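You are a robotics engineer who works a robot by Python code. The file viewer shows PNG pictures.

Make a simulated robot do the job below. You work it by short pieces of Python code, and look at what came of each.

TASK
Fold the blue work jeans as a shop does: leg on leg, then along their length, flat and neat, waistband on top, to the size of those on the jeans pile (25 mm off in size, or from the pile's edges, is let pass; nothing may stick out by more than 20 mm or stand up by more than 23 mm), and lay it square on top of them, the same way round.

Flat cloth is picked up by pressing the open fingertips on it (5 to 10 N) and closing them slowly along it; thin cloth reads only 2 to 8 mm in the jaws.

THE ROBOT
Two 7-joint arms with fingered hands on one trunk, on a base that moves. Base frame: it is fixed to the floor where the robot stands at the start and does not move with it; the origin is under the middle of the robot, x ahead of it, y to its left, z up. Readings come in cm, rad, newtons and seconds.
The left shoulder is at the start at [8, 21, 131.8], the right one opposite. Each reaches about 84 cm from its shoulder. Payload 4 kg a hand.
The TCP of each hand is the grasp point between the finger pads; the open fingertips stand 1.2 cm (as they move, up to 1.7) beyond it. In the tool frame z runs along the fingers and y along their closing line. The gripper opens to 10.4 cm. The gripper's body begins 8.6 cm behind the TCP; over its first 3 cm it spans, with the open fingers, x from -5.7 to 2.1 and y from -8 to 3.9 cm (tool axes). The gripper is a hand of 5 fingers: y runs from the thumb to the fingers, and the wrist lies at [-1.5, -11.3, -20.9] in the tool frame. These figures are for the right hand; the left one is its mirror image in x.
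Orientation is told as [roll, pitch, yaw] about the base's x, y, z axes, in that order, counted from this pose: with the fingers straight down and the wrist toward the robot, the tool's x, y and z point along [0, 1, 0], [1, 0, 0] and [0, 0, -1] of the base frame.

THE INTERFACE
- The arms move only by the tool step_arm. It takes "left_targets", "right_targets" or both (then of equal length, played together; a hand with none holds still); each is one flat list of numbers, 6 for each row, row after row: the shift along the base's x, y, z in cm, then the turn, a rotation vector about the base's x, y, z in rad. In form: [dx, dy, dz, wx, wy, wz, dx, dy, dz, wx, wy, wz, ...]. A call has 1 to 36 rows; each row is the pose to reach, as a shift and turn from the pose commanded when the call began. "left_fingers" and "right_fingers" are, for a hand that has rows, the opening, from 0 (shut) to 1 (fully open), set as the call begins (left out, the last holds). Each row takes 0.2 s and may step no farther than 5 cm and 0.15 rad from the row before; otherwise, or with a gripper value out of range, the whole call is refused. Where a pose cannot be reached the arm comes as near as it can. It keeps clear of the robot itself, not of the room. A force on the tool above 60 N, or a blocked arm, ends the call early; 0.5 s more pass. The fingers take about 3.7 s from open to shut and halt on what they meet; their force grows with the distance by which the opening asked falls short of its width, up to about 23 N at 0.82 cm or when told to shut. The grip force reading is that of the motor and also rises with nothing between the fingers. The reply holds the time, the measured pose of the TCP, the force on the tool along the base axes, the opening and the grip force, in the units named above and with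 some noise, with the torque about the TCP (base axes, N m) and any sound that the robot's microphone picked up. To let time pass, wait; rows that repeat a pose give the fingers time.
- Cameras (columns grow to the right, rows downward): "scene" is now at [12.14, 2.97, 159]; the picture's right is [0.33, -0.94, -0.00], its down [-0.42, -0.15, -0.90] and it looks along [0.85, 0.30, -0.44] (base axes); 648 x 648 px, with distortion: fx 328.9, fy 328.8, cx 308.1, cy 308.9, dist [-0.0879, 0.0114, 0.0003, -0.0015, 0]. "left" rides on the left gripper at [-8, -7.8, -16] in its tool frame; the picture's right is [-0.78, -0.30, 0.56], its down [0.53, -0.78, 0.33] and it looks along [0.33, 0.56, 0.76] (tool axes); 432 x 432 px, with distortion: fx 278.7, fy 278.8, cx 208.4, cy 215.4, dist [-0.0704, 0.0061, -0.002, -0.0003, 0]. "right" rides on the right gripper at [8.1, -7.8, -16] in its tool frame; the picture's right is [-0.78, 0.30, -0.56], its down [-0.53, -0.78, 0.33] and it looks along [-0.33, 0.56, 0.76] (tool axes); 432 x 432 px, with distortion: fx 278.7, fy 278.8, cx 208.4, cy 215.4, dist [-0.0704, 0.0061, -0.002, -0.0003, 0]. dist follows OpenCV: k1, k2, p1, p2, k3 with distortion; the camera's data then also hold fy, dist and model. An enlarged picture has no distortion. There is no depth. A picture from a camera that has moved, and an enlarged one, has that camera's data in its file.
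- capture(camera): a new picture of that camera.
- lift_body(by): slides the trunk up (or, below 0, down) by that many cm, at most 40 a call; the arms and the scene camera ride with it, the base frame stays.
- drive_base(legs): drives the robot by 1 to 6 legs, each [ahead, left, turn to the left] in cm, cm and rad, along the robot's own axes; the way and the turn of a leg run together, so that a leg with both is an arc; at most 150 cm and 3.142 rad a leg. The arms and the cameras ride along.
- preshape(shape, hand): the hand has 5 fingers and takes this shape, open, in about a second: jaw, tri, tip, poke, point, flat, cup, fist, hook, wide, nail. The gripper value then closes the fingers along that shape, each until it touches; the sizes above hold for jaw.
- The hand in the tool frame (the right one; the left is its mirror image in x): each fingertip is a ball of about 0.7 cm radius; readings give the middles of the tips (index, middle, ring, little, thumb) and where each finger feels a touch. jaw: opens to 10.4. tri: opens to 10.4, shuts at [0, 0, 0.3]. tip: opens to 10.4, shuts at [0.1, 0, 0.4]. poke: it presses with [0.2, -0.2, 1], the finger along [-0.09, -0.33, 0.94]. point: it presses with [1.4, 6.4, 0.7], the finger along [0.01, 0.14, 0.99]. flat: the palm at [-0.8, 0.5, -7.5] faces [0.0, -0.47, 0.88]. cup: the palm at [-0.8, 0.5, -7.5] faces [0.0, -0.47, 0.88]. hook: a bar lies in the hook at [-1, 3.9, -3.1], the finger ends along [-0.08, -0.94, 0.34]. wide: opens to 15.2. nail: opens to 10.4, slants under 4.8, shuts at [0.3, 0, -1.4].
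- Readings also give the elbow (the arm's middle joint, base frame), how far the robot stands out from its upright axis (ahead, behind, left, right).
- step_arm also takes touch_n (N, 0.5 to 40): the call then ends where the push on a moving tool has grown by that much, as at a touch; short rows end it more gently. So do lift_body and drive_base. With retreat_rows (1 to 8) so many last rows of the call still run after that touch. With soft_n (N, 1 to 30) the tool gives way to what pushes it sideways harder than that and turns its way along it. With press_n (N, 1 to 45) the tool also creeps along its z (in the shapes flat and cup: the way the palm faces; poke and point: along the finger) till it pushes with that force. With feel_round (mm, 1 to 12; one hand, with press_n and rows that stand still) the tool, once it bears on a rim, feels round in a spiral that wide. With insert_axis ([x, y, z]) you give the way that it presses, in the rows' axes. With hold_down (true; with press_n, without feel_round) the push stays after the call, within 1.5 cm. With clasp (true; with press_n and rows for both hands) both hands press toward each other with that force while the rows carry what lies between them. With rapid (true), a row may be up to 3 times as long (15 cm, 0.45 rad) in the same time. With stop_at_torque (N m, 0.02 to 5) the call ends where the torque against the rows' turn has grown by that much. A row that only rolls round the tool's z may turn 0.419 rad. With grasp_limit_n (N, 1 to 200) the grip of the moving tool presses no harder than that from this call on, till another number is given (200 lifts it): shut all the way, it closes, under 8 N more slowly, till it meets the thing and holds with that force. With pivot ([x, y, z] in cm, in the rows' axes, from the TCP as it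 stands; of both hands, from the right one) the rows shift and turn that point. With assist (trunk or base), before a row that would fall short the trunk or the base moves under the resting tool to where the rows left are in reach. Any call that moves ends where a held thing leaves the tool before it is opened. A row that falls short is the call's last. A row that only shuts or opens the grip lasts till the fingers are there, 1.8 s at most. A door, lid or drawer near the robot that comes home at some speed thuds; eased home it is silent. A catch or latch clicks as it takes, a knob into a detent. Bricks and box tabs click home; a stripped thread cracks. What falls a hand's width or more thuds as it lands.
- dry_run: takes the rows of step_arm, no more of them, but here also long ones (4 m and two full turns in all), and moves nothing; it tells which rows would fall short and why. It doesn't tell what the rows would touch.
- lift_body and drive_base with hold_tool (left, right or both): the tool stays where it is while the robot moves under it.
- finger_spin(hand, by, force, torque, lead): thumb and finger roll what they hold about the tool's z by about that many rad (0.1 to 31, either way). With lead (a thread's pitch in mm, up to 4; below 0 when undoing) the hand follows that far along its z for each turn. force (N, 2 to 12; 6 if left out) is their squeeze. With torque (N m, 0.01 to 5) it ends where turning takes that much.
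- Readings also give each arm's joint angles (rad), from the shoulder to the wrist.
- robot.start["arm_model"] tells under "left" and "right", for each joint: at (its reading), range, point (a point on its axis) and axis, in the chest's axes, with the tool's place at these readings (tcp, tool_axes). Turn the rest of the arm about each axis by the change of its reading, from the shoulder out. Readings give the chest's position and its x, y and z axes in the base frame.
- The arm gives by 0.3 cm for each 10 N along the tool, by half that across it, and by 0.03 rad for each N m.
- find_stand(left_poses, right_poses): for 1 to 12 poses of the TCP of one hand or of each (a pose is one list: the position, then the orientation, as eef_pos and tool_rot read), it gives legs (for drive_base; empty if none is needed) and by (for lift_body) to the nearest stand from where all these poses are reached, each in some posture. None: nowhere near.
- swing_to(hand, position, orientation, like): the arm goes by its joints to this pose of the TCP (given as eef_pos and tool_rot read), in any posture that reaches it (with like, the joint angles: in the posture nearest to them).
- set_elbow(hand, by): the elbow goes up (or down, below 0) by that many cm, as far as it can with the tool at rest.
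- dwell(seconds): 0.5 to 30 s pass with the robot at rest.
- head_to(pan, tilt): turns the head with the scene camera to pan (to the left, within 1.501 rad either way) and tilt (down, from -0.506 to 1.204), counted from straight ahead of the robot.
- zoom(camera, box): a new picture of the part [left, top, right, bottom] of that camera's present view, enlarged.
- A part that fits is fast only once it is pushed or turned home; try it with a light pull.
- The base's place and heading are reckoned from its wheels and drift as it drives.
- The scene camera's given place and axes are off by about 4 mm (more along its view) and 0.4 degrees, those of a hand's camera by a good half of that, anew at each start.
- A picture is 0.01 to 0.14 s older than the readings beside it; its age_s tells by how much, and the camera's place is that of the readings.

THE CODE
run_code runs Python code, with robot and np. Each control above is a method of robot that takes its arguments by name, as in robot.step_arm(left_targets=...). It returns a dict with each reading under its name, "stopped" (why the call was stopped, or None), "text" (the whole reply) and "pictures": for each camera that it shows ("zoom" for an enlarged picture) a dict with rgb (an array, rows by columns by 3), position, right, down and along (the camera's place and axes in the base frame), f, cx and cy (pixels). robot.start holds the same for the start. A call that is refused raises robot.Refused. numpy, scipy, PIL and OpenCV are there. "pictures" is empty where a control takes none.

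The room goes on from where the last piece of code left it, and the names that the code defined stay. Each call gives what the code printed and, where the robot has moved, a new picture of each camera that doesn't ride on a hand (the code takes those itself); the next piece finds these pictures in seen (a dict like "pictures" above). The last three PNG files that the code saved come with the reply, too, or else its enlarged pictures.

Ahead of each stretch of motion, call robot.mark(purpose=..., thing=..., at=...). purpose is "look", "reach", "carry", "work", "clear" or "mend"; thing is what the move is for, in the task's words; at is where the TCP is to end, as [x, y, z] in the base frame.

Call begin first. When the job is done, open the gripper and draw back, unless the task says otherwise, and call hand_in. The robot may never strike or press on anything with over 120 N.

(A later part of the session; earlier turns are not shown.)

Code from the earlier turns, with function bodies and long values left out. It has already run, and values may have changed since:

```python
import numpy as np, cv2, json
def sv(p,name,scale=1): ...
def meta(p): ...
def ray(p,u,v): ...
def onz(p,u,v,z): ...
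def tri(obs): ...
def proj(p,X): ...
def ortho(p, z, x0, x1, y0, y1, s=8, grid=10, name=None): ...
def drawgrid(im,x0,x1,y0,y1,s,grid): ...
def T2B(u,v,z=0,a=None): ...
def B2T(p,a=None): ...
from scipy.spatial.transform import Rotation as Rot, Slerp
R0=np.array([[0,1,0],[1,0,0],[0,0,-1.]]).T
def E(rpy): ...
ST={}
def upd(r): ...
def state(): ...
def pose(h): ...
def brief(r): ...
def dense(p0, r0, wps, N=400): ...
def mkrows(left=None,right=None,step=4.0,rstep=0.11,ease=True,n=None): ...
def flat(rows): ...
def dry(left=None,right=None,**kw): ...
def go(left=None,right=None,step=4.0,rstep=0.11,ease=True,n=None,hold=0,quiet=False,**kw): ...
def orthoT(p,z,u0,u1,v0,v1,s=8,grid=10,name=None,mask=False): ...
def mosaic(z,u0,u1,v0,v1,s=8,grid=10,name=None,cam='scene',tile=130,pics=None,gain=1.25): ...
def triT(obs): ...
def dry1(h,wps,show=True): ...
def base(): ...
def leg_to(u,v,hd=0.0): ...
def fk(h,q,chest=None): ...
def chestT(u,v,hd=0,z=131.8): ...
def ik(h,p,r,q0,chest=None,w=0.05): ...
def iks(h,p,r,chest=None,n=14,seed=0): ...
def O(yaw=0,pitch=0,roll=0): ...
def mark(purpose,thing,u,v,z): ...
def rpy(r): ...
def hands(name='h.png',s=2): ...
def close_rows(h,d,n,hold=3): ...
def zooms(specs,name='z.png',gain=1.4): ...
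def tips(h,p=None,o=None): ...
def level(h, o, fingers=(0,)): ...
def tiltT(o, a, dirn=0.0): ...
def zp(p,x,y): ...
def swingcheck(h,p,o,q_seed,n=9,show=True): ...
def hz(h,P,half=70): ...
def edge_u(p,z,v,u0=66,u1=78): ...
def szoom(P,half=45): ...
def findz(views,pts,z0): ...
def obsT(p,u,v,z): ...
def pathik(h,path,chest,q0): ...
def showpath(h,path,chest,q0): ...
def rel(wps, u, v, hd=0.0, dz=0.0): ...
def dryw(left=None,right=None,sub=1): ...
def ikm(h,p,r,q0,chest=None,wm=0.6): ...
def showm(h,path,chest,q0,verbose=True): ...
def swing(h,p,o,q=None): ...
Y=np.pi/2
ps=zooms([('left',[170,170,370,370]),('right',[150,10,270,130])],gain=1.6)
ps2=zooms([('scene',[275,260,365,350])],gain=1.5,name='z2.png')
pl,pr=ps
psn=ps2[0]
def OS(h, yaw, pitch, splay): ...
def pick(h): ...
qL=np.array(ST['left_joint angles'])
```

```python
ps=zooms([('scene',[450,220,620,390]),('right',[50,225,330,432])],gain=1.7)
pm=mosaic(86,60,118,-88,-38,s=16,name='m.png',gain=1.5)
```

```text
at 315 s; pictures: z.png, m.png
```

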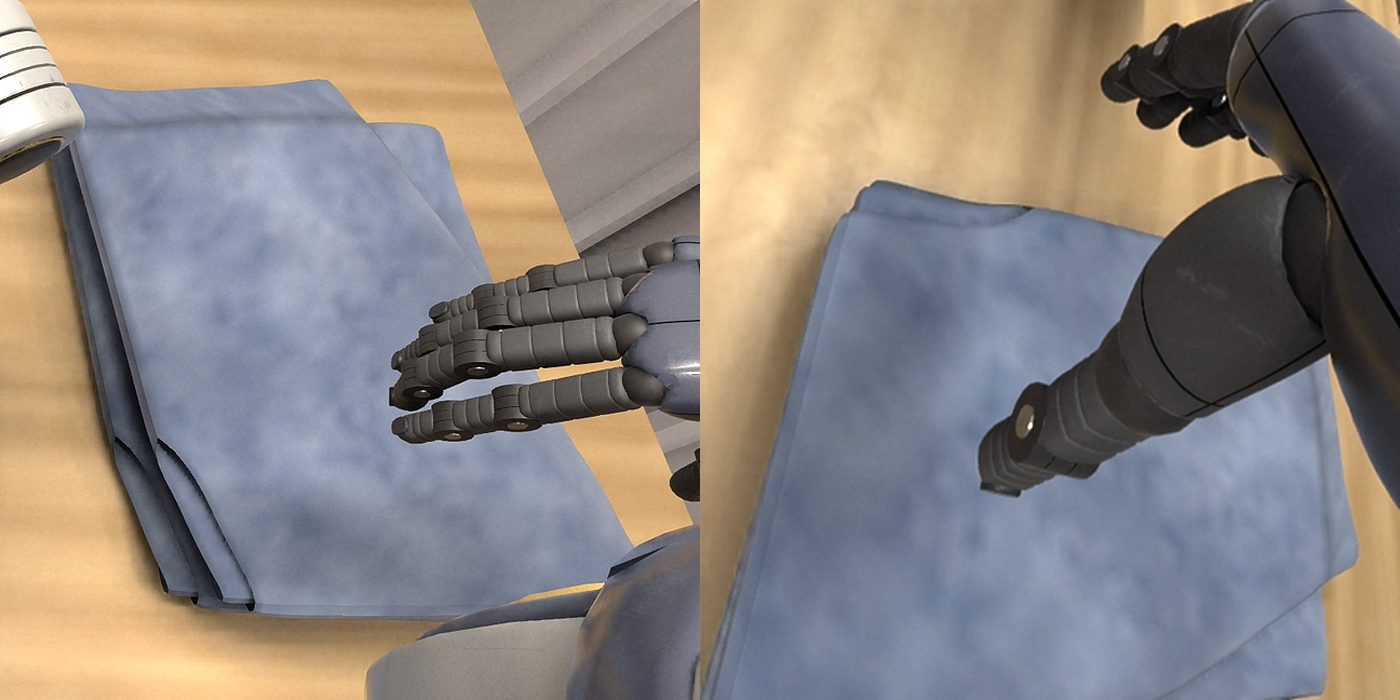

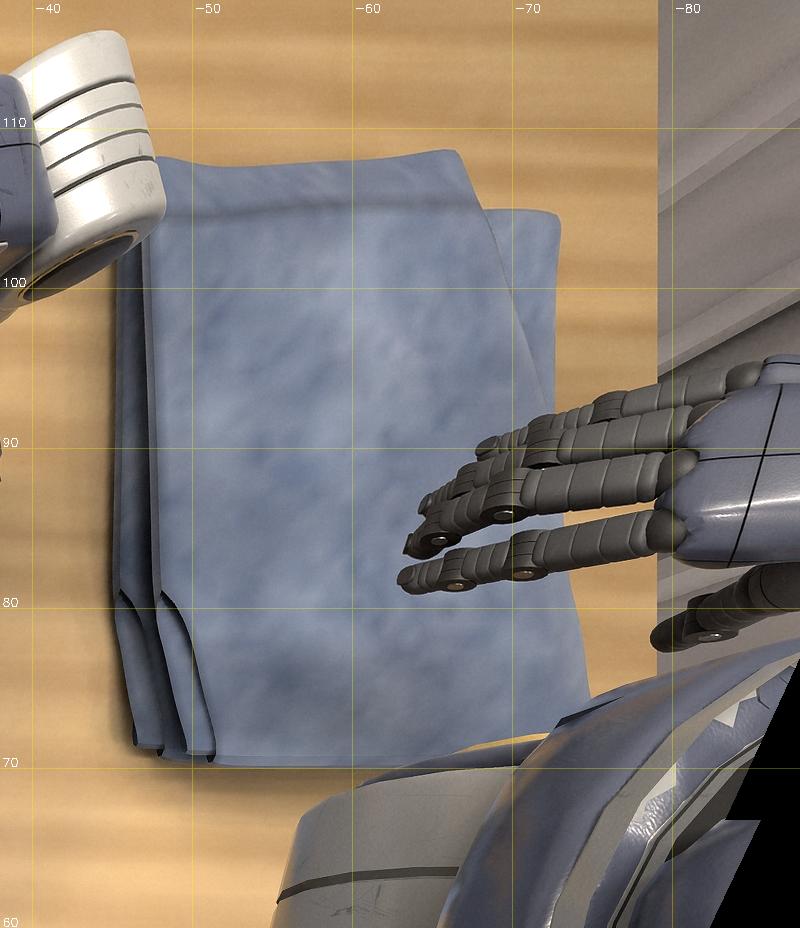

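```python
psn,pr=ps
k=pr['rgb'].shape;print(k,psn['rgb'].shape)
print('near-left top',triT([zp(psn,256,603),zp(pr,152,212)]))
print('near-left 2nd',triT([zp(psn,219,596),zp(pr,175,182)]))
print('crotch',triT([zp(psn,159,439),zp(pr,333,207)]))
print('wb right corner',triT([zp(psn,326,80),zp(pr,657,560)]))
print('wb seam right',triT([zp(psn,364,121),zp(pr,622,583)]))
```

```text
(432, 432, 3) (648, 648, 3)
near-left top (array([ 70.53, -50.81,  87.12]), [0.02, 0.02])
near-left 2nd (array([ 71.14, -48.96,  86.89]), [0.15, 0.15])
crotch (array([ 80.69, -47.79,  86.63]), [0.07, 0.07])
wb right corner (array([107.76, -65.51,  86.91]), [0.08, 0.08])
wb seam right (array([103.87, -66.7 ,  87.27]), [0.2, 0.2])
at 315 s; pictures: none, as the robot has not moved
```

```python
ps=zooms([('scene',[448,60,648,260]),('scene',[548,200,648,360])],gain=1.5)
print(ps[0]['rgb'].shape,ps[1]['rgb'].shape)
```

```text
(648, 648, 3) (648, 648, 3)
at 317 s; pictures: z.png
```

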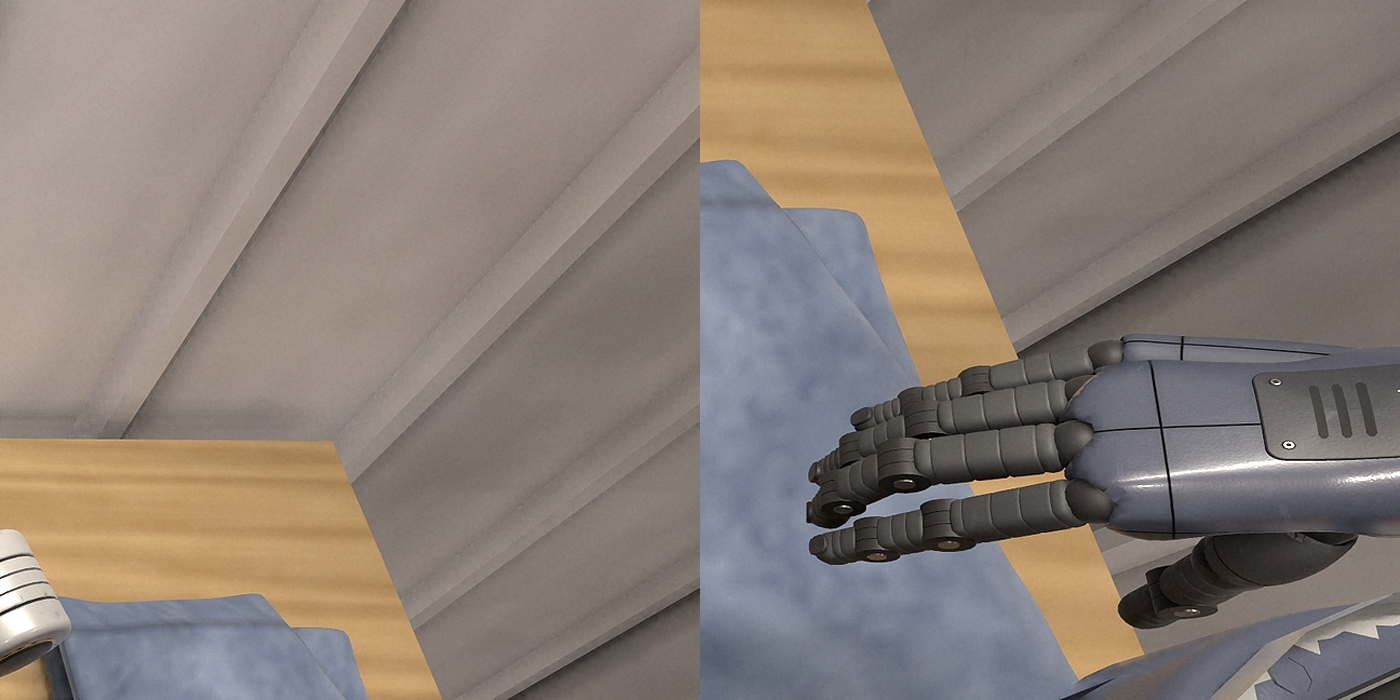

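```python
for x,y in [(322,352),(690,140)]:
    o_,d_=ray(*zp(ps[1],x,y));o_=B2T(o_);d_=B2T(d_);print(o_+d_*(134-o_[0])/d_[0])
def place(h,pe=0.8):
    v=-56.6 if h=='left' else -72.6
    return [(T2B(74,v,127),OS(h,0,0.0,.22)),(T2B(84,v,118),OS(h,0,0.2,.22)),(T2B(96,v,106),OS(h,0,0.5,.22)),(T2B(104,v,90.5),OS(h,0,pe,.22)),(T2B(109,v,92),OS(h,0,pe,.22))]
seedL=[-0.6,1.1,1.5,1.3,-1.2,-1.2,-1.0];seedLu=[-0.0,1.2,-1.6,1.3,1.5,-1.3,-1.5];seedR=[0.72,1.08,-1.85,1.3,1.45,-1.09,0.3]
for (bu,bv,hd,z) in [(44,-52,-.15,145),(44,-52,-.15,131.8),(52,-49,-.15,145),(52,-49,-.15,131.8),(52,-49,-.15,122),(52,-46,-.3,131.8)]:
    c=chestT(bu,bv,hd,z)
    print((bu,bv,hd,z),'L',showm('left',place('left'),c,seedL,False),'\n   Lu',showm('left',place('left'),c,seedLu,False),'\n   R',showm('right',place('right'),c,seedR,False))
```

```text
[ 134.         -153.0458476    17.36246399]
[ 134.         -153.10742251   57.01552251]
(44, -52, -0.15, 145) L [(0.09, 6, 0.0), (0.35, 1, 0.0), (0.62, 6, 0.0), (0.01, 4, 5.7), (0.01, 4, 8.5)] 
   Lu [(0.24, 4, 0.0), (0.57, 4, 0.0), (0.86, 3, 0.0), (0.01, 4, 5.7), (0.01, 4, 8.5)] 
   R [(0.07, 4, 0.0), (0.57, 4, 0.0), (0.77, 6, 0.0), (0.01, 4, 8.1), (0.01, 4, 11.2)]
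(44, -52, -0.15, 131.8) L [(0.13, 1, 0.0), (0.38, 1, 0.0), (0.6, 6, 0.0), (0.01, 4, 1.4), (0.01, 4, 4.7)] 
   Lu [(0.11, 2, 0.0), (0.43, 2, 0.0), (0.65, 6, 0.0), (0.01, 4, 1.4), (0.01, 4, 4.7)] 
   R [(0.28, 4, 0.0), (0.58, 2, 0.0), (0.64, 6, 0.0), (0.01, 4, 4.1), (0.01, 4, 7.5)]
(52, -49, -0.15, 145) L [(0.01, 1, 2.9), (0.13, 6, 0.0), (0.5, 6, 0.0), (0.01, 4, 1.3), (0.01, 4, 3.9)] 
   Lu [(0.21, 6, 0.0), (0.45, 4, 0.0), (0.7, 3, 0.0), (0.01, 4, 1.3), (0.01, 4, 3.9)] 
   R [(0.01, 4, 2.6), (0.32, 4, 0.0), (0.71, 6, 0.0), (0.01, 4, 2.8), (0.01, 4, 5.7)]
(52, -49, -0.15, 131.8) L [(0.01, 1, 1.9), (0.16, 1, 0.0), (0.59, 6, 0.0), (0.61, 4, 0.0), (0.12, 4, 0.0)] 
   Lu [(0.01, 2, 0.0), (0.35, 2, 0.0), (0.66, 6, 0.0), (0.61, 4, 0.0), (0.12, 4, 0.0)] 
   R [(0.17, 4, 0.0), (0.35, 4, 0.0), (0.64, 6, 0.0), (0.38, 4, 0.0), (0.01, 4, 1.7)]
(52, -49, -0.15, 122) L [(0.01, 1, 1.5), (0.17, 1, 0.0), (0.45, 6, 0.0), (0.58, 6, 0.0), (0.43, 4, 0.0)] 
   Lu [(0.01, 2, 5.0), (0.18, 2, 0.0), (0.49, 6, 0.0), (0.62, 6, 0.0), (0.44, 4, 0.0)] 
   R [(0.25, 6, 0.0), (0.38, 2, 0.0), (0.5, 6, 0.0), (0.57, 6, 0.0), (0.01, 4, 0.1)]
(52, -46, -0.3, 131.8) L [(0.01, 1, 0.9), (0.18, 1, 0.0), (0.6, 6, 0.0), (0.65, 6, 0.0), (0.42, 4, 0.0)] 
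   Lu [(0.01, 2, 0.8), (0.32, 2, 0.0), (0.66, 6, 0.0), (0.75, 6, 0.0), (0.42, 4, 0.0)] 
   R [(0.26, 4, 0.0), (0.49, 4, 0.0), (0.64, 6, 0.0), (0.01, 4, 1.1), (0.01, 4, 4.5)]
at 317 s; pictures: none, as the robot has not moved
```

```python
SP=0.25
def pick(h):
    u=87.5 if h=='left' else 71.5
    return [(T2B(u,-16,87),OS(h,-Y,0.9,SP)),(T2B(u,-10,85),OS(h,-Y,0.9,SP)),(T2B(u,-6,98),OS(h,-Y,0.55,SP)),(T2B(u,-3,109),OS(h,-Y,0.15,SP))]
for (bu,bv,hd) in [(45,0,-.4),(45,4,-.6),(42,4,-.6),(45,8,-.6),(42,6,-.75),(45,10,-.75),(47,12,-.9),(44,12,-.9),(46,16,-1.1)]:
    c=chestT(bu,bv,hd)
    print((bu,bv,hd),'L',showm('left',[pose('left')]+pick('left'),c,qL,False),'\n       R',showm('right',pick('right'),c,[0.72,1.08,-1.85,1.3,1.45,-1.09,1.43],False))
```

```text
(45, 0, -0.4) L [(0.5, 6, 0.0), (0.35, 4, 0.0), (0.64, 3, 0.0), (0.72, 6, 0.0), (0.72, 6, 0.0)] 
       R [(0.38, 3, 0.0), (0.35, 3, 0.0), (0.01, 1, 0.6), (0.01, 1, 3.8)]
(45, 4, -0.6) L [(0.5, 6, 0.0), (0.49, 4, 0.0), (0.64, 3, 0.0), (0.73, 6, 0.0), (0.71, 1, 0.0)] 
       R [(0.61, 3, 0.0), (0.6, 3, 0.0), (0.14, 6, 0.0), (0.01, 7, 4.9)]
(42, 4, -0.6) L [(0.47, 4, 0.0), (0.29, 4, 0.0), (0.63, 4, 0.0), (0.72, 6, 0.0), (0.73, 6, 0.0)] 
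       R [(0.67, 3, 0.0), (0.66, 7, 0.0), (0.2, 6, 0.0), (0.01, 7, 2.9)]
(45, 8, -0.6) L [(0.21, 4, 0.0), (0.04, 4, 0.1), (0.55, 4, 0.0), (0.75, 2, 0.0), (0.72, 2, 0.0)] 
       R [(0.62, 3, 0.0), (0.6, 3, 0.0), (0.22, 6, 0.0), (0.01, 6, 3.8)]
(42, 6, -0.75) L [(0.51, 6, 0.0), (0.48, 4, 0.0), (0.64, 3, 0.0), (0.72, 6, 0.0), (0.55, 1, 0.0)] 
       R [(0.72, 3, 0.0), (0.71, 7, 0.0), (0.3, 6, 0.0), (0.01, 6, 0.2)]
(45, 10, -0.75) L [(0.41, 4, 0.0), (0.32, 4, 0.0), (0.64, 3, 0.0), (0.75, 6, 0.0), (0.66, 1, 0.0)] 
       R [(0.67, 3, 0.0), (0.65, 3, 0.0), (0.33, 7, 0.0), (0.01, 7, 1.0)]
(47, 12, -0.9) L [(0.5, 6, 0.0), (0.59, 4, 0.0), (0.64, 3, 0.0), (0.76, 6, 0.0), (0.49, 1, 0.0)] 
       R [(0.7, 3, 0.0), (0.67, 3, 0.0), (0.41, 7, 0.0), (0.01, 7, 0.0)]
(44, 12, -0.9) L [(0.49, 6, 0.0), (0.44, 4, 0.0), (0.64, 3, 0.0), (0.75, 6, 0.0), (0.5, 1, 0.0)] 
       R [(0.75, 3, 0.0), (0.71, 3, 0.0), (0.44, 7, 0.0), (0.08, 7, 0.0)]
(46, 16, -1.1) L [(0.51, 6, 0.0), (0.61, 4, 0.0), (0.64, 3, 0.0), (0.7, 1, 0.0), (0.32, 1, 0.0)] 
       R [(0.81, 3, 0.0), (0.76, 3, 0.0), (0.6, 7, 0.0), (0.26, 7, 0.0)]
at 317 s; pictures: none, as the robot has not moved
```

```python
mark('reach','blue work jeans, waistband end',71.5,-15,84)
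leg=leg_to(44,13,-0.95);print(leg)
r=upd(robot.drive_base(legs=[leg],hold_tool='left'));brief(r);print(base(),r['left_joint angles'],r['right_joint angles'])
q=swingcheck('right',T2B(71.5,-19,93),OS('right',-Y,0.9,SP),[0.72,1.08,-1.85,1.3,1.45,-1.09,1.43])
L,R=hands()
```

```text
[-11.25, 17.99, -0.957]
t 325.3 stopped: None
  left T [ 86.01 -16.27  90.56] rot [0.0, 1.054, -1.696] F [-1.9, -1.9, -2.1] open 5.7 grip 0.1 elb [ 87.  -0. 121.]
  right T [ 20.94 -36.43 103.93] rot [0.0, 0.0, 0.229] F [1.0, 1.9, 0.4] open 9.69 grip 0.1 elb [  3. -14. 134.]
(np.float64(44.485189204463204), np.float64(13.515192985788648), -0.959) [0.122, 1.197, -1.667, 0.597, 1.386, -1.616, -0.101] [1.826, 1.628, -1.892, 1.431, 2.323, -1.41, -1.874]
[ 0.4   1.16 -1.74  1.39  1.42 -1.13  1.77] 0.0
[ 20.8 -36.1 104. ] [-0.    0.    0.23] elb [  3. -14. 134.] wr [ 11. -41. 125.] minz 103.0
[ 26.1 -37.1 102.5] [0.22 0.09 0.05] elb [  5. -19. 132.] wr [ 18. -44. 124.] minz 101.5
[ 32.  -37.3 101.1] [ 0.38  0.24 -0.12] elb [  8. -23. 131.] wr [ 25. -46. 122.] minz 100.2
[ 38.6 -36.6  99.9] [ 0.47  0.4  -0.31] elb [ 12. -27. 129.] wr [ 33. -47. 121.] minz 99.1
[ 45.7 -35.   98.6] [ 0.51  0.55 -0.52] elb [ 16. -30. 127.] wr [ 41. -45. 119.] minz 97.8
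[ 52.8 -32.5  97.2] [ 0.49  0.69 -0.77] elb [ 21. -32. 125.] wr [ 48. -43. 118.] minz 96.5
[ 59.7 -28.9  95.8] [ 0.42  0.78 -1.05] elb [ 26. -33. 124.] wr [ 55. -39. 117.] minz 95.1
[ 66.1 -24.4  94.3] [ 0.34  0.85 -1.36] elb [ 31. -33. 122.] wr [ 60. -34. 116.] minz 93.7
[ 71.5 -19.   93. ] [ 0.25  0.9  -1.68] elb [ 36. -32. 120.] wr [ 65. -28. 114.] minz 92.4
at 326 s; pictures: scene, h.png
```

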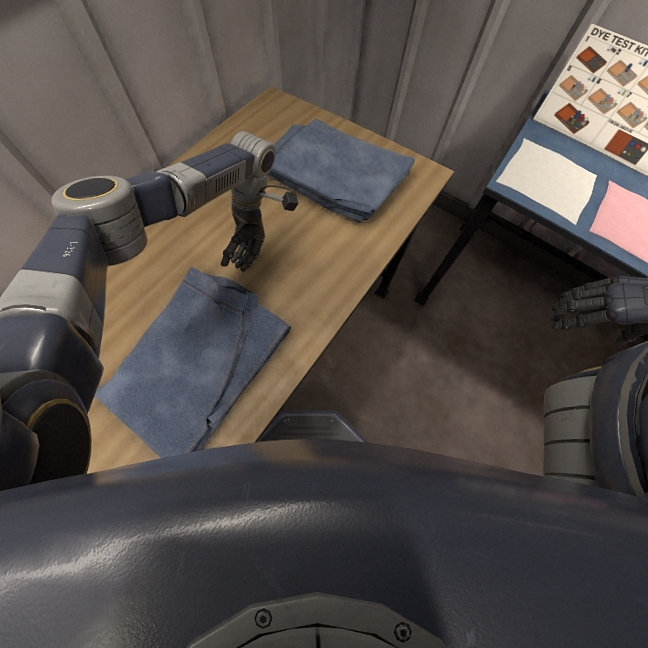

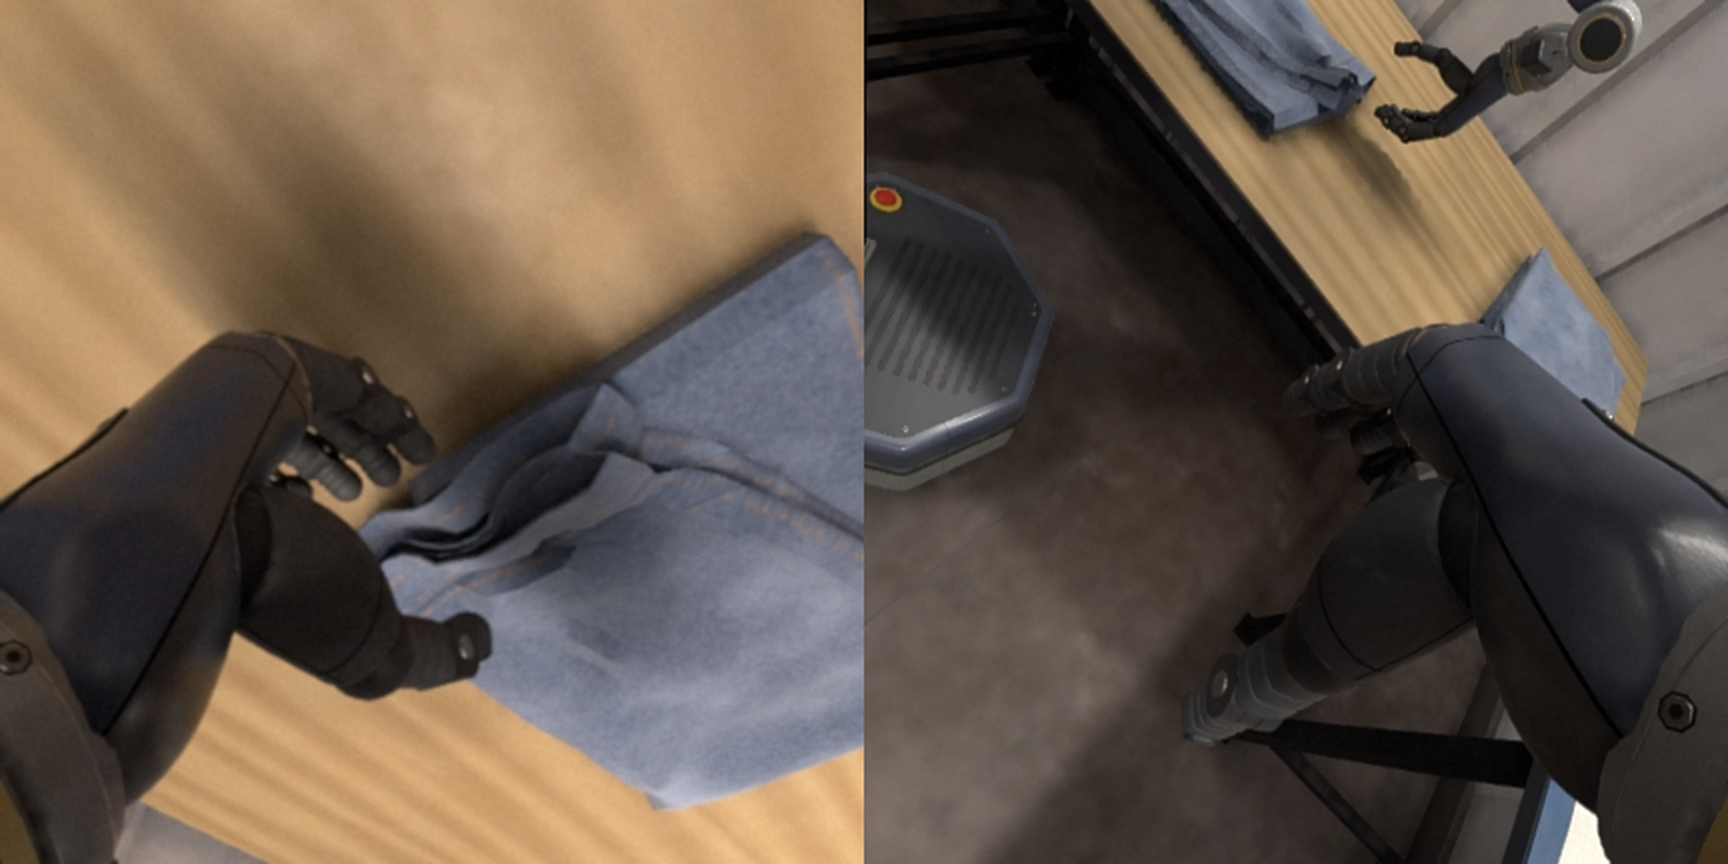

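```python
pk=mosaic(84,58,105,-25,32,s=16,name='m.png')
pp=mosaic(87.1,58,115,-88,-40,s=14,name='m2.png',gain=1.4)
ps=zooms([('right',[150,0,270,90]),('scene',[175,250,295,350])],gain=1.6)
p=robot.capture(camera='scene')['pictures']['scene']
for nm,(x,y,z) in {'table corner':(454,172,82),'side table corner z75':(485,188,75),'side table corner z82':(485,188,82),'side leg foot':(421,302,0),'table leg foot':(382,295,0),'side edge':(648,272,78)}.items(): print(nm,B2T(onz(p,x,y,z)).round(1))
```

```text
table corner [ 58.1 -83.2  82. ]
side table corner z75 [ 47.5 -91.7  75. ]
side table corner z82 [ 47.7 -83.   82. ]
side leg foot [ 43.4 -87.    0. ]
table leg foot [ 62.2 -78.7   0. ]
side edge [ -6.3 -89.3  78. ]
at 333 s; pictures: m.png, m2.png, z.png
```

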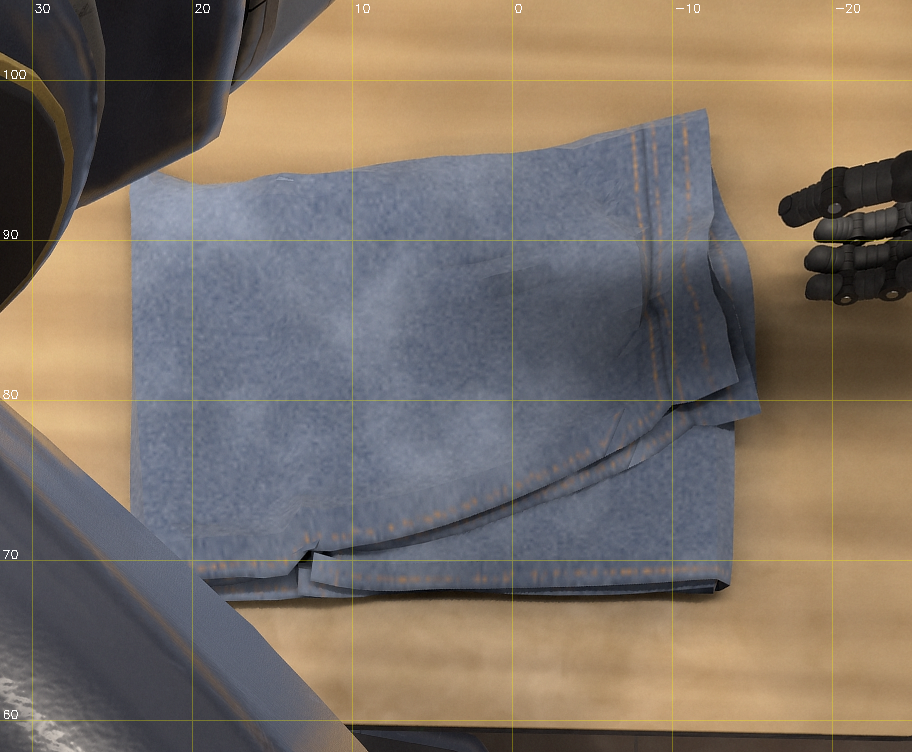

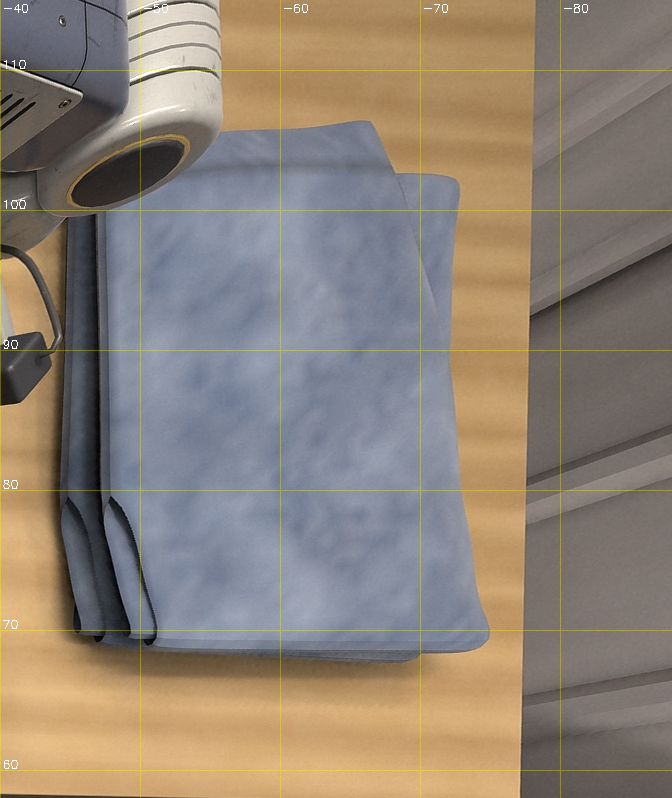

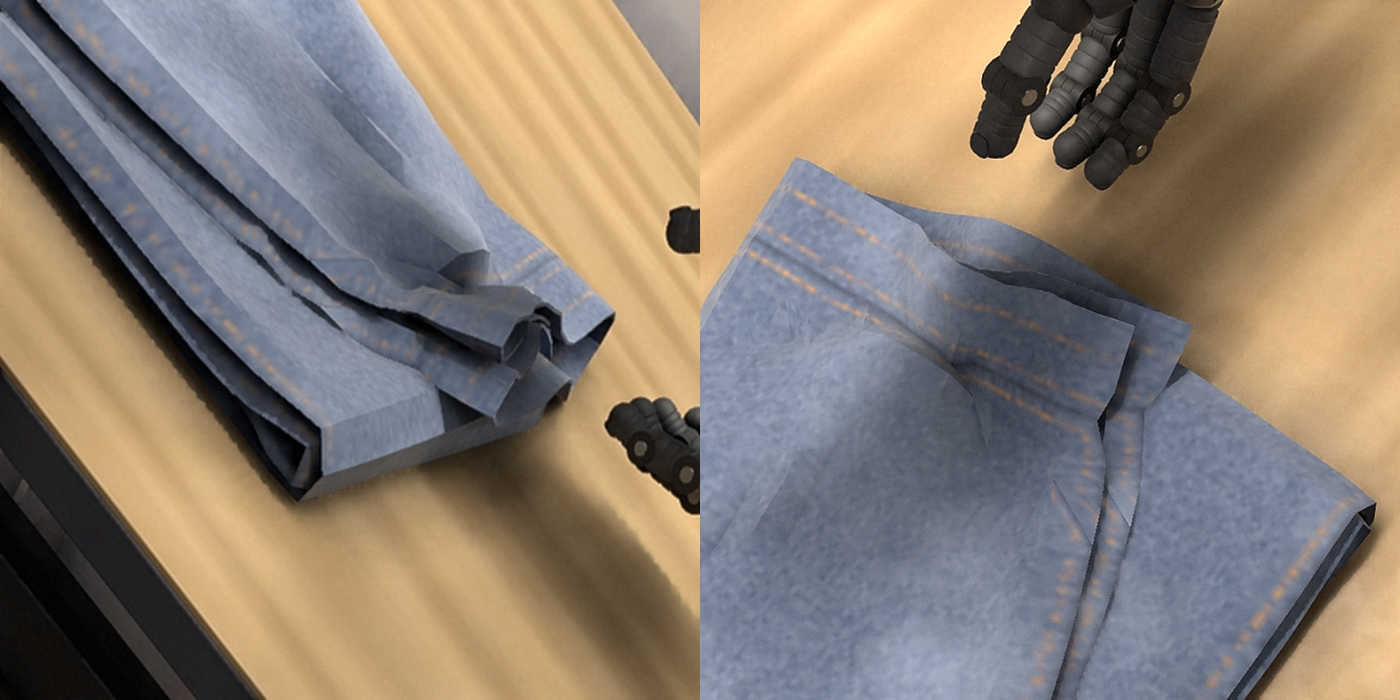

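```python
pr,psn=ps
print('top corner',triT([zp(pr,322,428),zp(psn,657,515)]))
print('nose corner',triT([zp(pr,324,472),zp(psn,675,505)]))
print('bottom corner',triT([zp(pr,300,501),zp(psn,675,524)]))
print('wb far corner',triT([zp(pr,614,316),zp(psn,97,158)]))
print('wb upper near',triT([zp(pr,503,360),zp(psn,433,326)]))
print('wb lower near',triT([zp(pr,497,422),zp(psn,493,326)]))
for x,y in [(300,501),(420,462),(530,428),(565,400)]: print(B2T(onz(*zp(pr,x,y),82.1)).round(1))
q=swingcheck('right',T2B(66,-22,93),OS('right',-Y,0.9,SP),[0.5,1.16,-1.8,1.39,1.42,-1.13,1.6],n=5)
```

```text
top corner (array([ 68.28, -12.28,  85.25]), [0.18, 0.18])
nose corner (array([ 68.26, -13.34,  84.16]), [0.16, 0.16])
bottom corner (array([ 68.25, -13.19,  82.48]), [0.11, 0.11])
wb far corner (array([ 97.34, -11.52,  84.73]), [0.4, 0.4])
wb upper near (array([ 79.7 , -13.07,  87.09]), [0.19, 0.19])
wb lower near (array([ 78.29, -14.82,  85.94]), [0.14, 0.14])
[ 68.7 -12.9  82.1]
[ 78.  -13.3  82.1]
[ 88.  -13.7  82.1]
[ 92.7 -13.1  82.1]
[ 0.61  1.17 -1.8   1.49  1.43 -1.14  1.68] 0.0
[ 20.8 -36.1 104. ] [-0.    0.    0.23] elb [  3. -14. 134.] wr [ 11. -41. 125.] minz 103.0
[ 30.6 -36.2 100.9] [ 0.38  0.23 -0.13] elb [  7. -22. 131.] wr [ 24. -45. 122.] minz 100.0
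[ 42.4 -34.2  98.3] [ 0.52  0.56 -0.52] elb [ 13. -28. 127.] wr [ 37. -45. 119.] minz 97.6
[ 54.8 -29.4  95.5] [ 0.43  0.79 -1.05] elb [ 22. -32. 124.] wr [ 50. -40. 117.] minz 94.9
[ 66. -22.  93.] [ 0.25  0.9  -1.68] elb [ 30. -33. 121.] wr [ 59. -31. 114.] minz 92.4
at 333 s; pictures: none, as the robot has not moved
```

```python
r=swing('right',T2B(66,-22,93),OS('right',-Y,0.9,SP),q)
def tipoff(h,o,tp=None):
    t=np.array(ST[h+'_fingertips'] if tp is None else tp);return np.array([B2T(o.as_matrix()@R0@x) for x in t])
oLs=OS('left',-Y,0.9,SP);oRs=OS('right',-Y,0.9,SP)
print(tipoff('left',oLs).round(2))
tpR=np.array(ST['left_fingertips'])*[-1,1,1]
print(tipoff('right',oRs,tpR).round(2))
for sp in (0.25,0.32):
    print(sp,dryw(left=[(T2B(87.5,-14,87),OS('left',-Y,0.9,sp)),(T2B(87.5,-8.5,86),OS('left',-Y,0.9,sp))],right=[(T2B(71.5,-14,87),OS('right',-Y,0.9,sp)),(T2B(71.5,-8.5,86),OS('right',-Y,0.9,sp))]))
L,R=hands()
```

```text
t 339.4 stopped: None
  left T [ 86.07 -16.22  90.53] rot [-0.002, 1.054, -1.698] F [-1.6, -1.5, -0.7] open 5.7 grip 0.0 elb [ 87.  -0. 121.]
  right T [ 66.02 -21.99  92.97] rot [0.251, 0.902, -1.681] F [-1.9, -0.2, -0.8] open 9.69 grip 0.1 elb [ 30. -33. 120.]
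[0.623, 1.154, -1.784, 1.506, 1.41, -1.152, 1.682]
[[-0.63 -2.02 -2.94]
 [ 0.97 -1.63 -3.15]
 [ 2.56 -1.76 -3.27]
 [ 4.37 -2.55 -2.92]
 [-0.13  2.64  2.7 ]]
[[ 0.63 -2.02 -2.94]
 [-0.97 -1.63 -3.15]
 [-2.56 -1.76 -3.27]
 [-4.37 -2.55 -2.92]
 [ 0.13  2.64  2.7 ]]
0.25 every row is in reach
0.32 every row is in reach
at 340 s; pictures: scene, h.png
```

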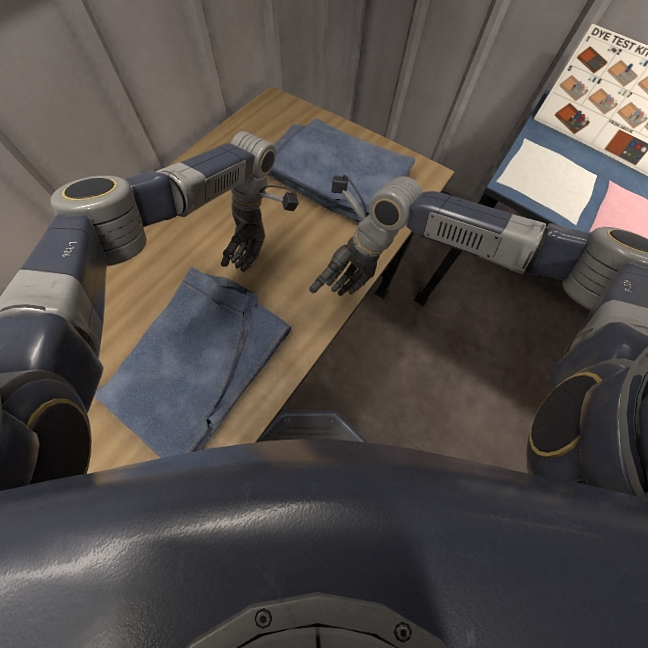

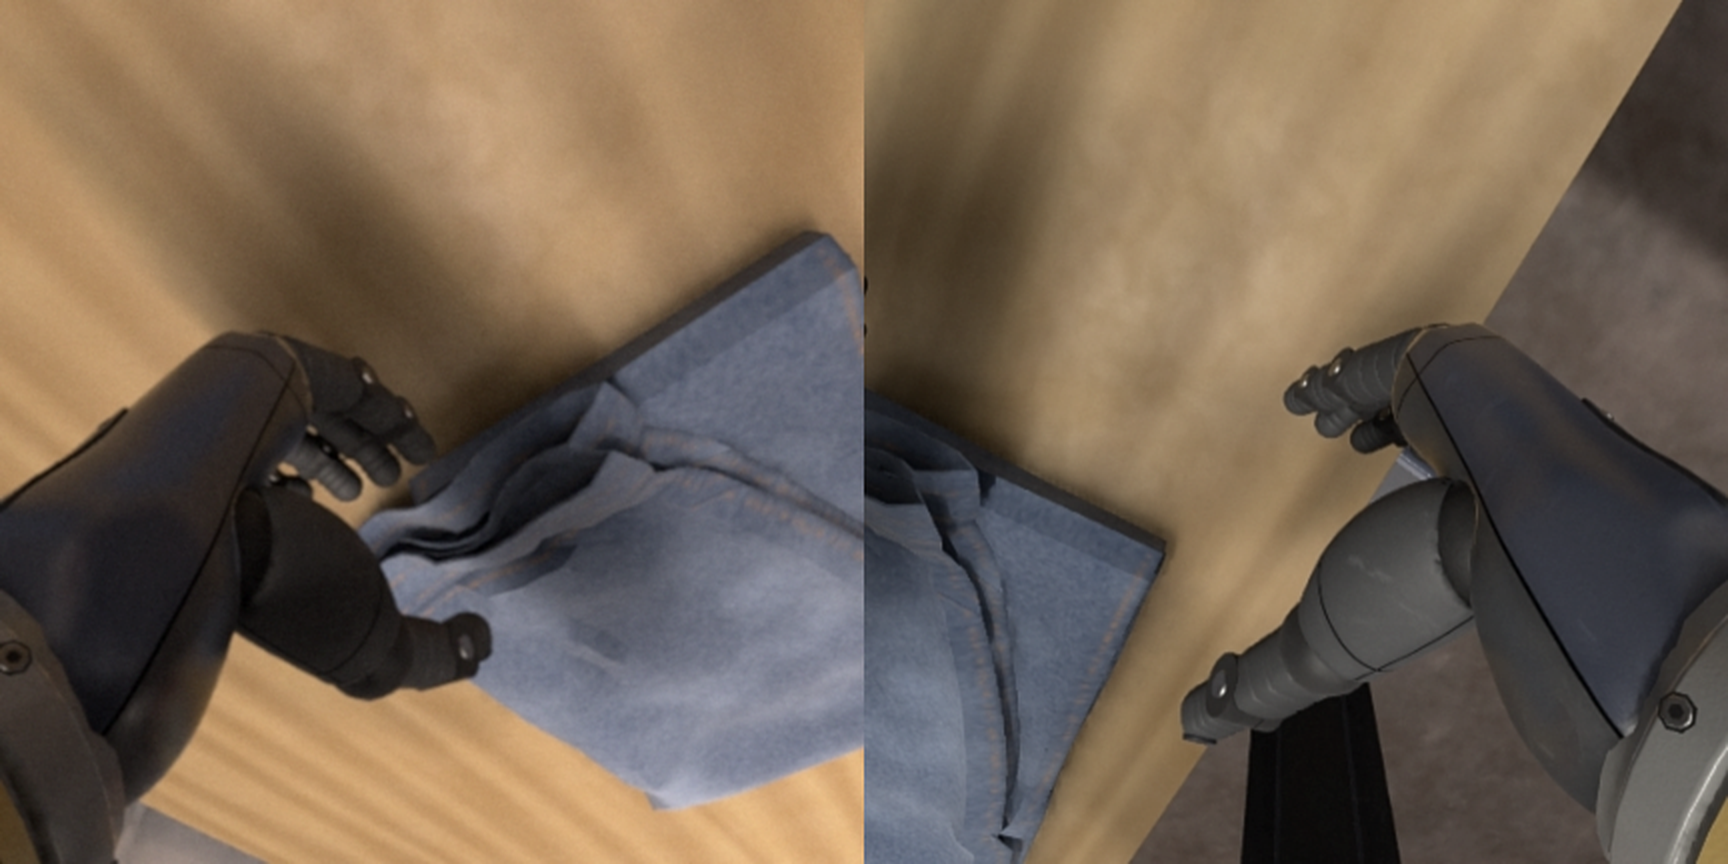

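```python
UL,UR=87.0,71.6
r=go(left=[(T2B(86.7,-16,88.3),OS('left',-Y,0.95,0.2)),(T2B(UL,-13.5,86.1),oLs)],right=[(T2B(70,-16.5,89),oRs),(T2B(UR,-13.2,86.1),oRs)],step=1.2,right_fingers=0.55,hold=1)
print(tips('left').round(2));print(tips('right').round(2))
L,R=hands()
ps=zooms([('scene',[190,240,320,370])],gain=1.5)
```

```text
t 345.1 stopped: None
  left T [ 86.98 -13.55  86.16] rot [-0.248, 0.895, -1.677] F [-2.0, -3.4, 1.7] open 5.67 grip 0.1 elb [ 90.   6. 118.]
  right T [ 71.6  -13.21  86.19] rot [0.25, 0.899, -1.679] F [0.1, -2.6, 2.7] open 5.67 grip 0.0 elb [ 37. -30. 116.]
  | left_touch: [-, [1.35, 5.32, -0.37], -, -, -]
  | right_touch: [-, [-1.23, 5.43, -0.41], -, -, -]
  | left joints allow a turn about the tool's z of: [0.524, -1.571]
  | right joints allow a turn about the tool's z of: [1.571, -0.873]
[[ 86.36 -15.59  83.23]
 [ 87.96 -15.25  83.07]
 [ 89.55 -15.32  82.91]
 [ 91.36 -16.11  83.26]
 [ 86.84 -10.9   88.85]]
[[ 72.27 -15.2   83.29]
 [ 70.68 -14.89  83.05]
 [ 68.97 -14.95  83.01]
 [ 67.09 -15.68  83.34]
 [ 71.64 -10.8   88.79]]
at 345 s; pictures: scene, h.png, z.png
```

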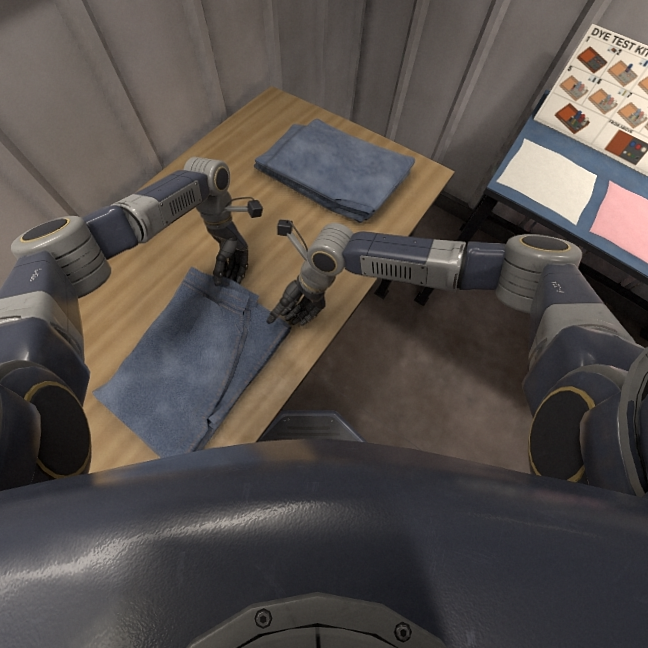

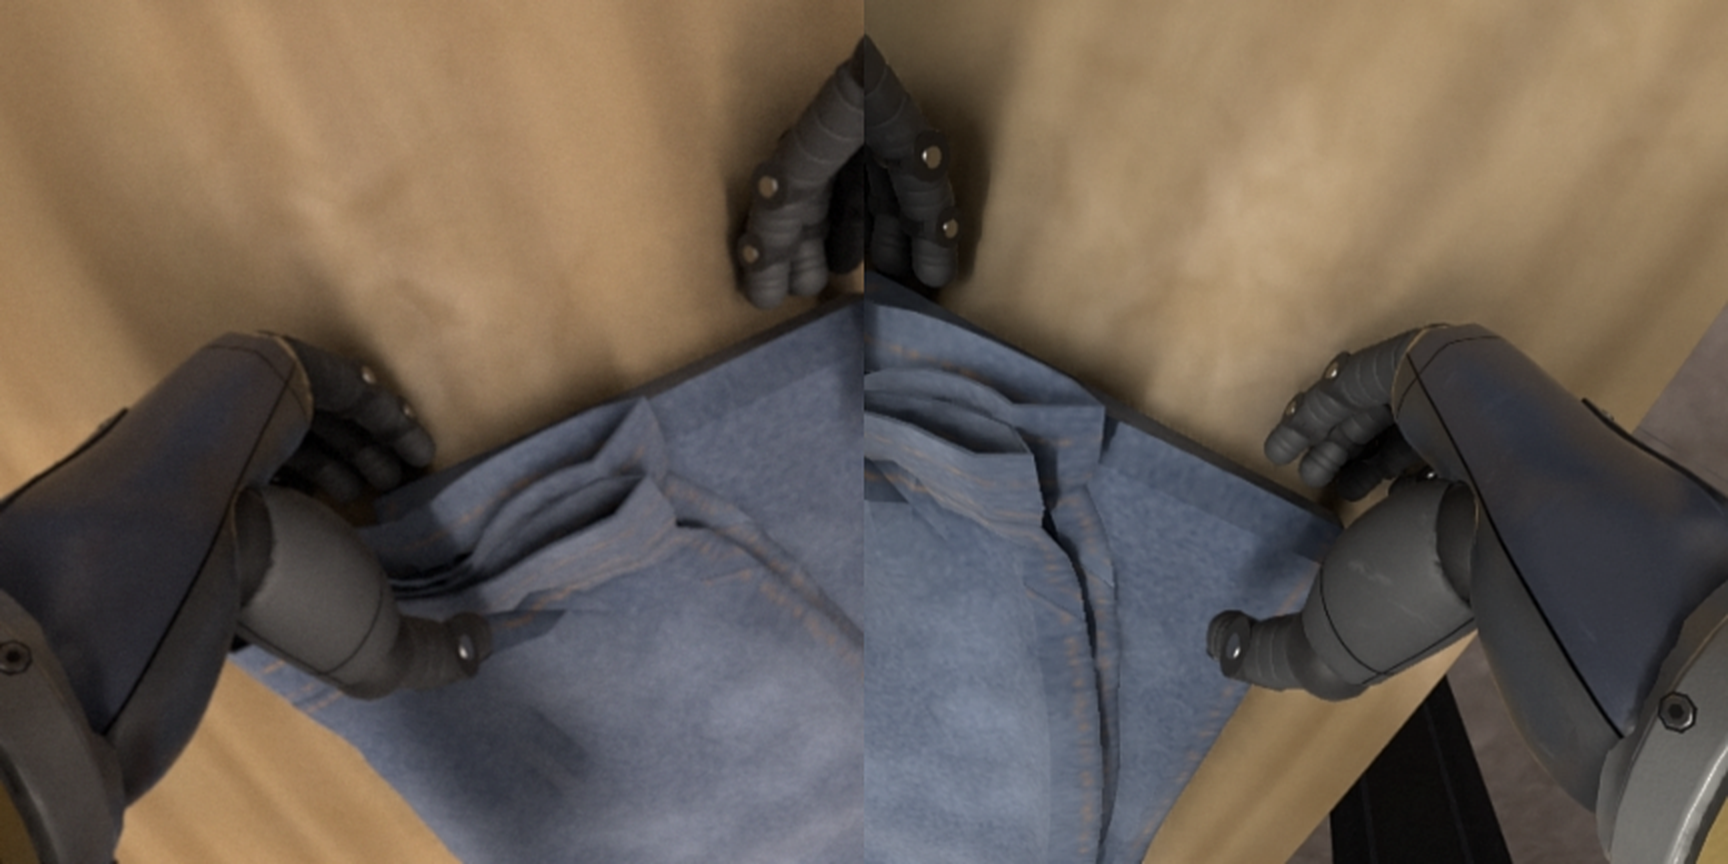

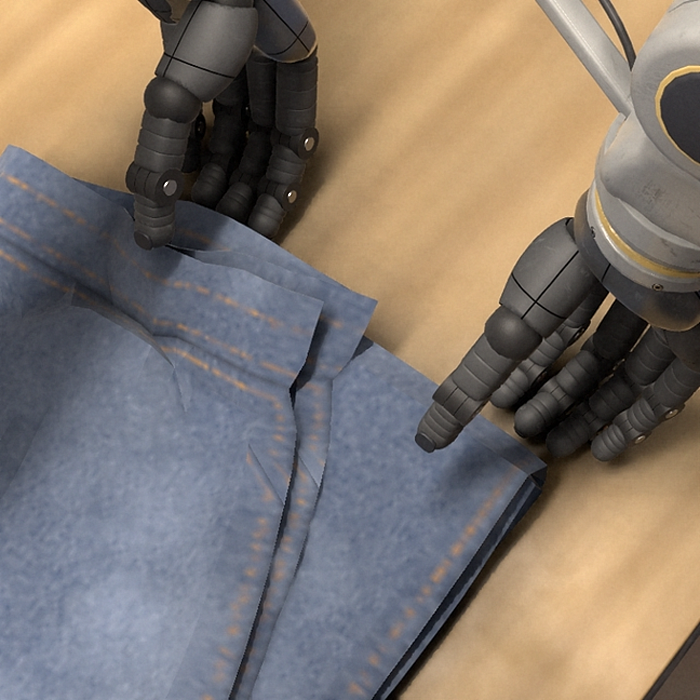

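```python
def atf(h,o,u,v,z,i=1,tp=None):
    # TCP pose that puts fingertip i at (v,z); TCP u as given
    d=tipoff(h,o,tp)[i];return (T2B(u,v-d[1],z-d[2]),o)
oL1=OS('left',-Y,0.76,SP);oR1=OS('right',-Y,0.72,SP)
print(tipoff('left',oL1).round(2),tipoff('right',oR1).round(2),sep='\n')
WL=[atf('left',oL1,UL,-14.6,82.78),atf('left',oL1,UL,-12.4,82.78)]
WR=[atf('right',oR1,UR,-14.3,82.78),atf('right',oR1,UR,-12.1,82.78)]
r=go(left=WL,right=WR,step=0.5,rstep=0.05,ease=False)
print(tips('left').round(2));print(tips('right').round(2))
L,R=hands()
ps=zooms([('scene',[190,240,320,370])],gain=1.5)
```

```text
[[-0.63 -2.41 -2.63]
 [ 0.97 -2.1  -2.83]
 [ 2.56 -2.2  -2.99]
 [ 4.37 -2.93 -2.53]
 [-0.13  2.99  2.31]]
[[ 0.66 -2.48 -2.5 ]
 [-0.93 -2.21 -2.79]
 [-2.64 -2.27 -2.82]
 [-4.52 -2.93 -2.36]
 [ 0.04  2.84  2.13]]
t 347.4 stopped: None
  left T [ 87.03 -10.43  85.72] rot [-0.246, 0.756, -1.681] F [-0.8, -4.2, 4.5] open 5.78 grip 0.1 elb [ 92.  13. 117.]
  right T [ 71.66 -10.07  85.58] rot [0.248, 0.712, -1.682] F [-1.2, -2.7, 5.0] open 5.7 grip 0.1 elb [ 40. -29. 116.]
  | left_touch: [-, [1.18, 5.48, -0.33], -, -, -]
  | right_touch: [-, [-1.67, 4.18, 0.69], [-3.19, 4.33, 0.31], -, -]
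  | left joints allow a turn about the tool's z of: [0.873, -1.92]
  | right joints allow a turn about the tool's z of: [2.094, -3.316]
[[ 86.34 -12.91  83.01]
 [ 88.04 -12.54  82.81]
 [ 89.59 -12.64  82.75]
 [ 91.4  -13.38  83.21]
 [ 86.9   -7.43  88.02]]
[[ 72.32 -12.57  83.1 ]
 [ 70.69 -12.36  82.78]
 [ 69.02 -12.37  82.78]
 [ 67.14 -13.02  83.25]
 [ 71.7   -7.22  87.69]]
at 347 s; pictures: scene, h.png, z.png
```

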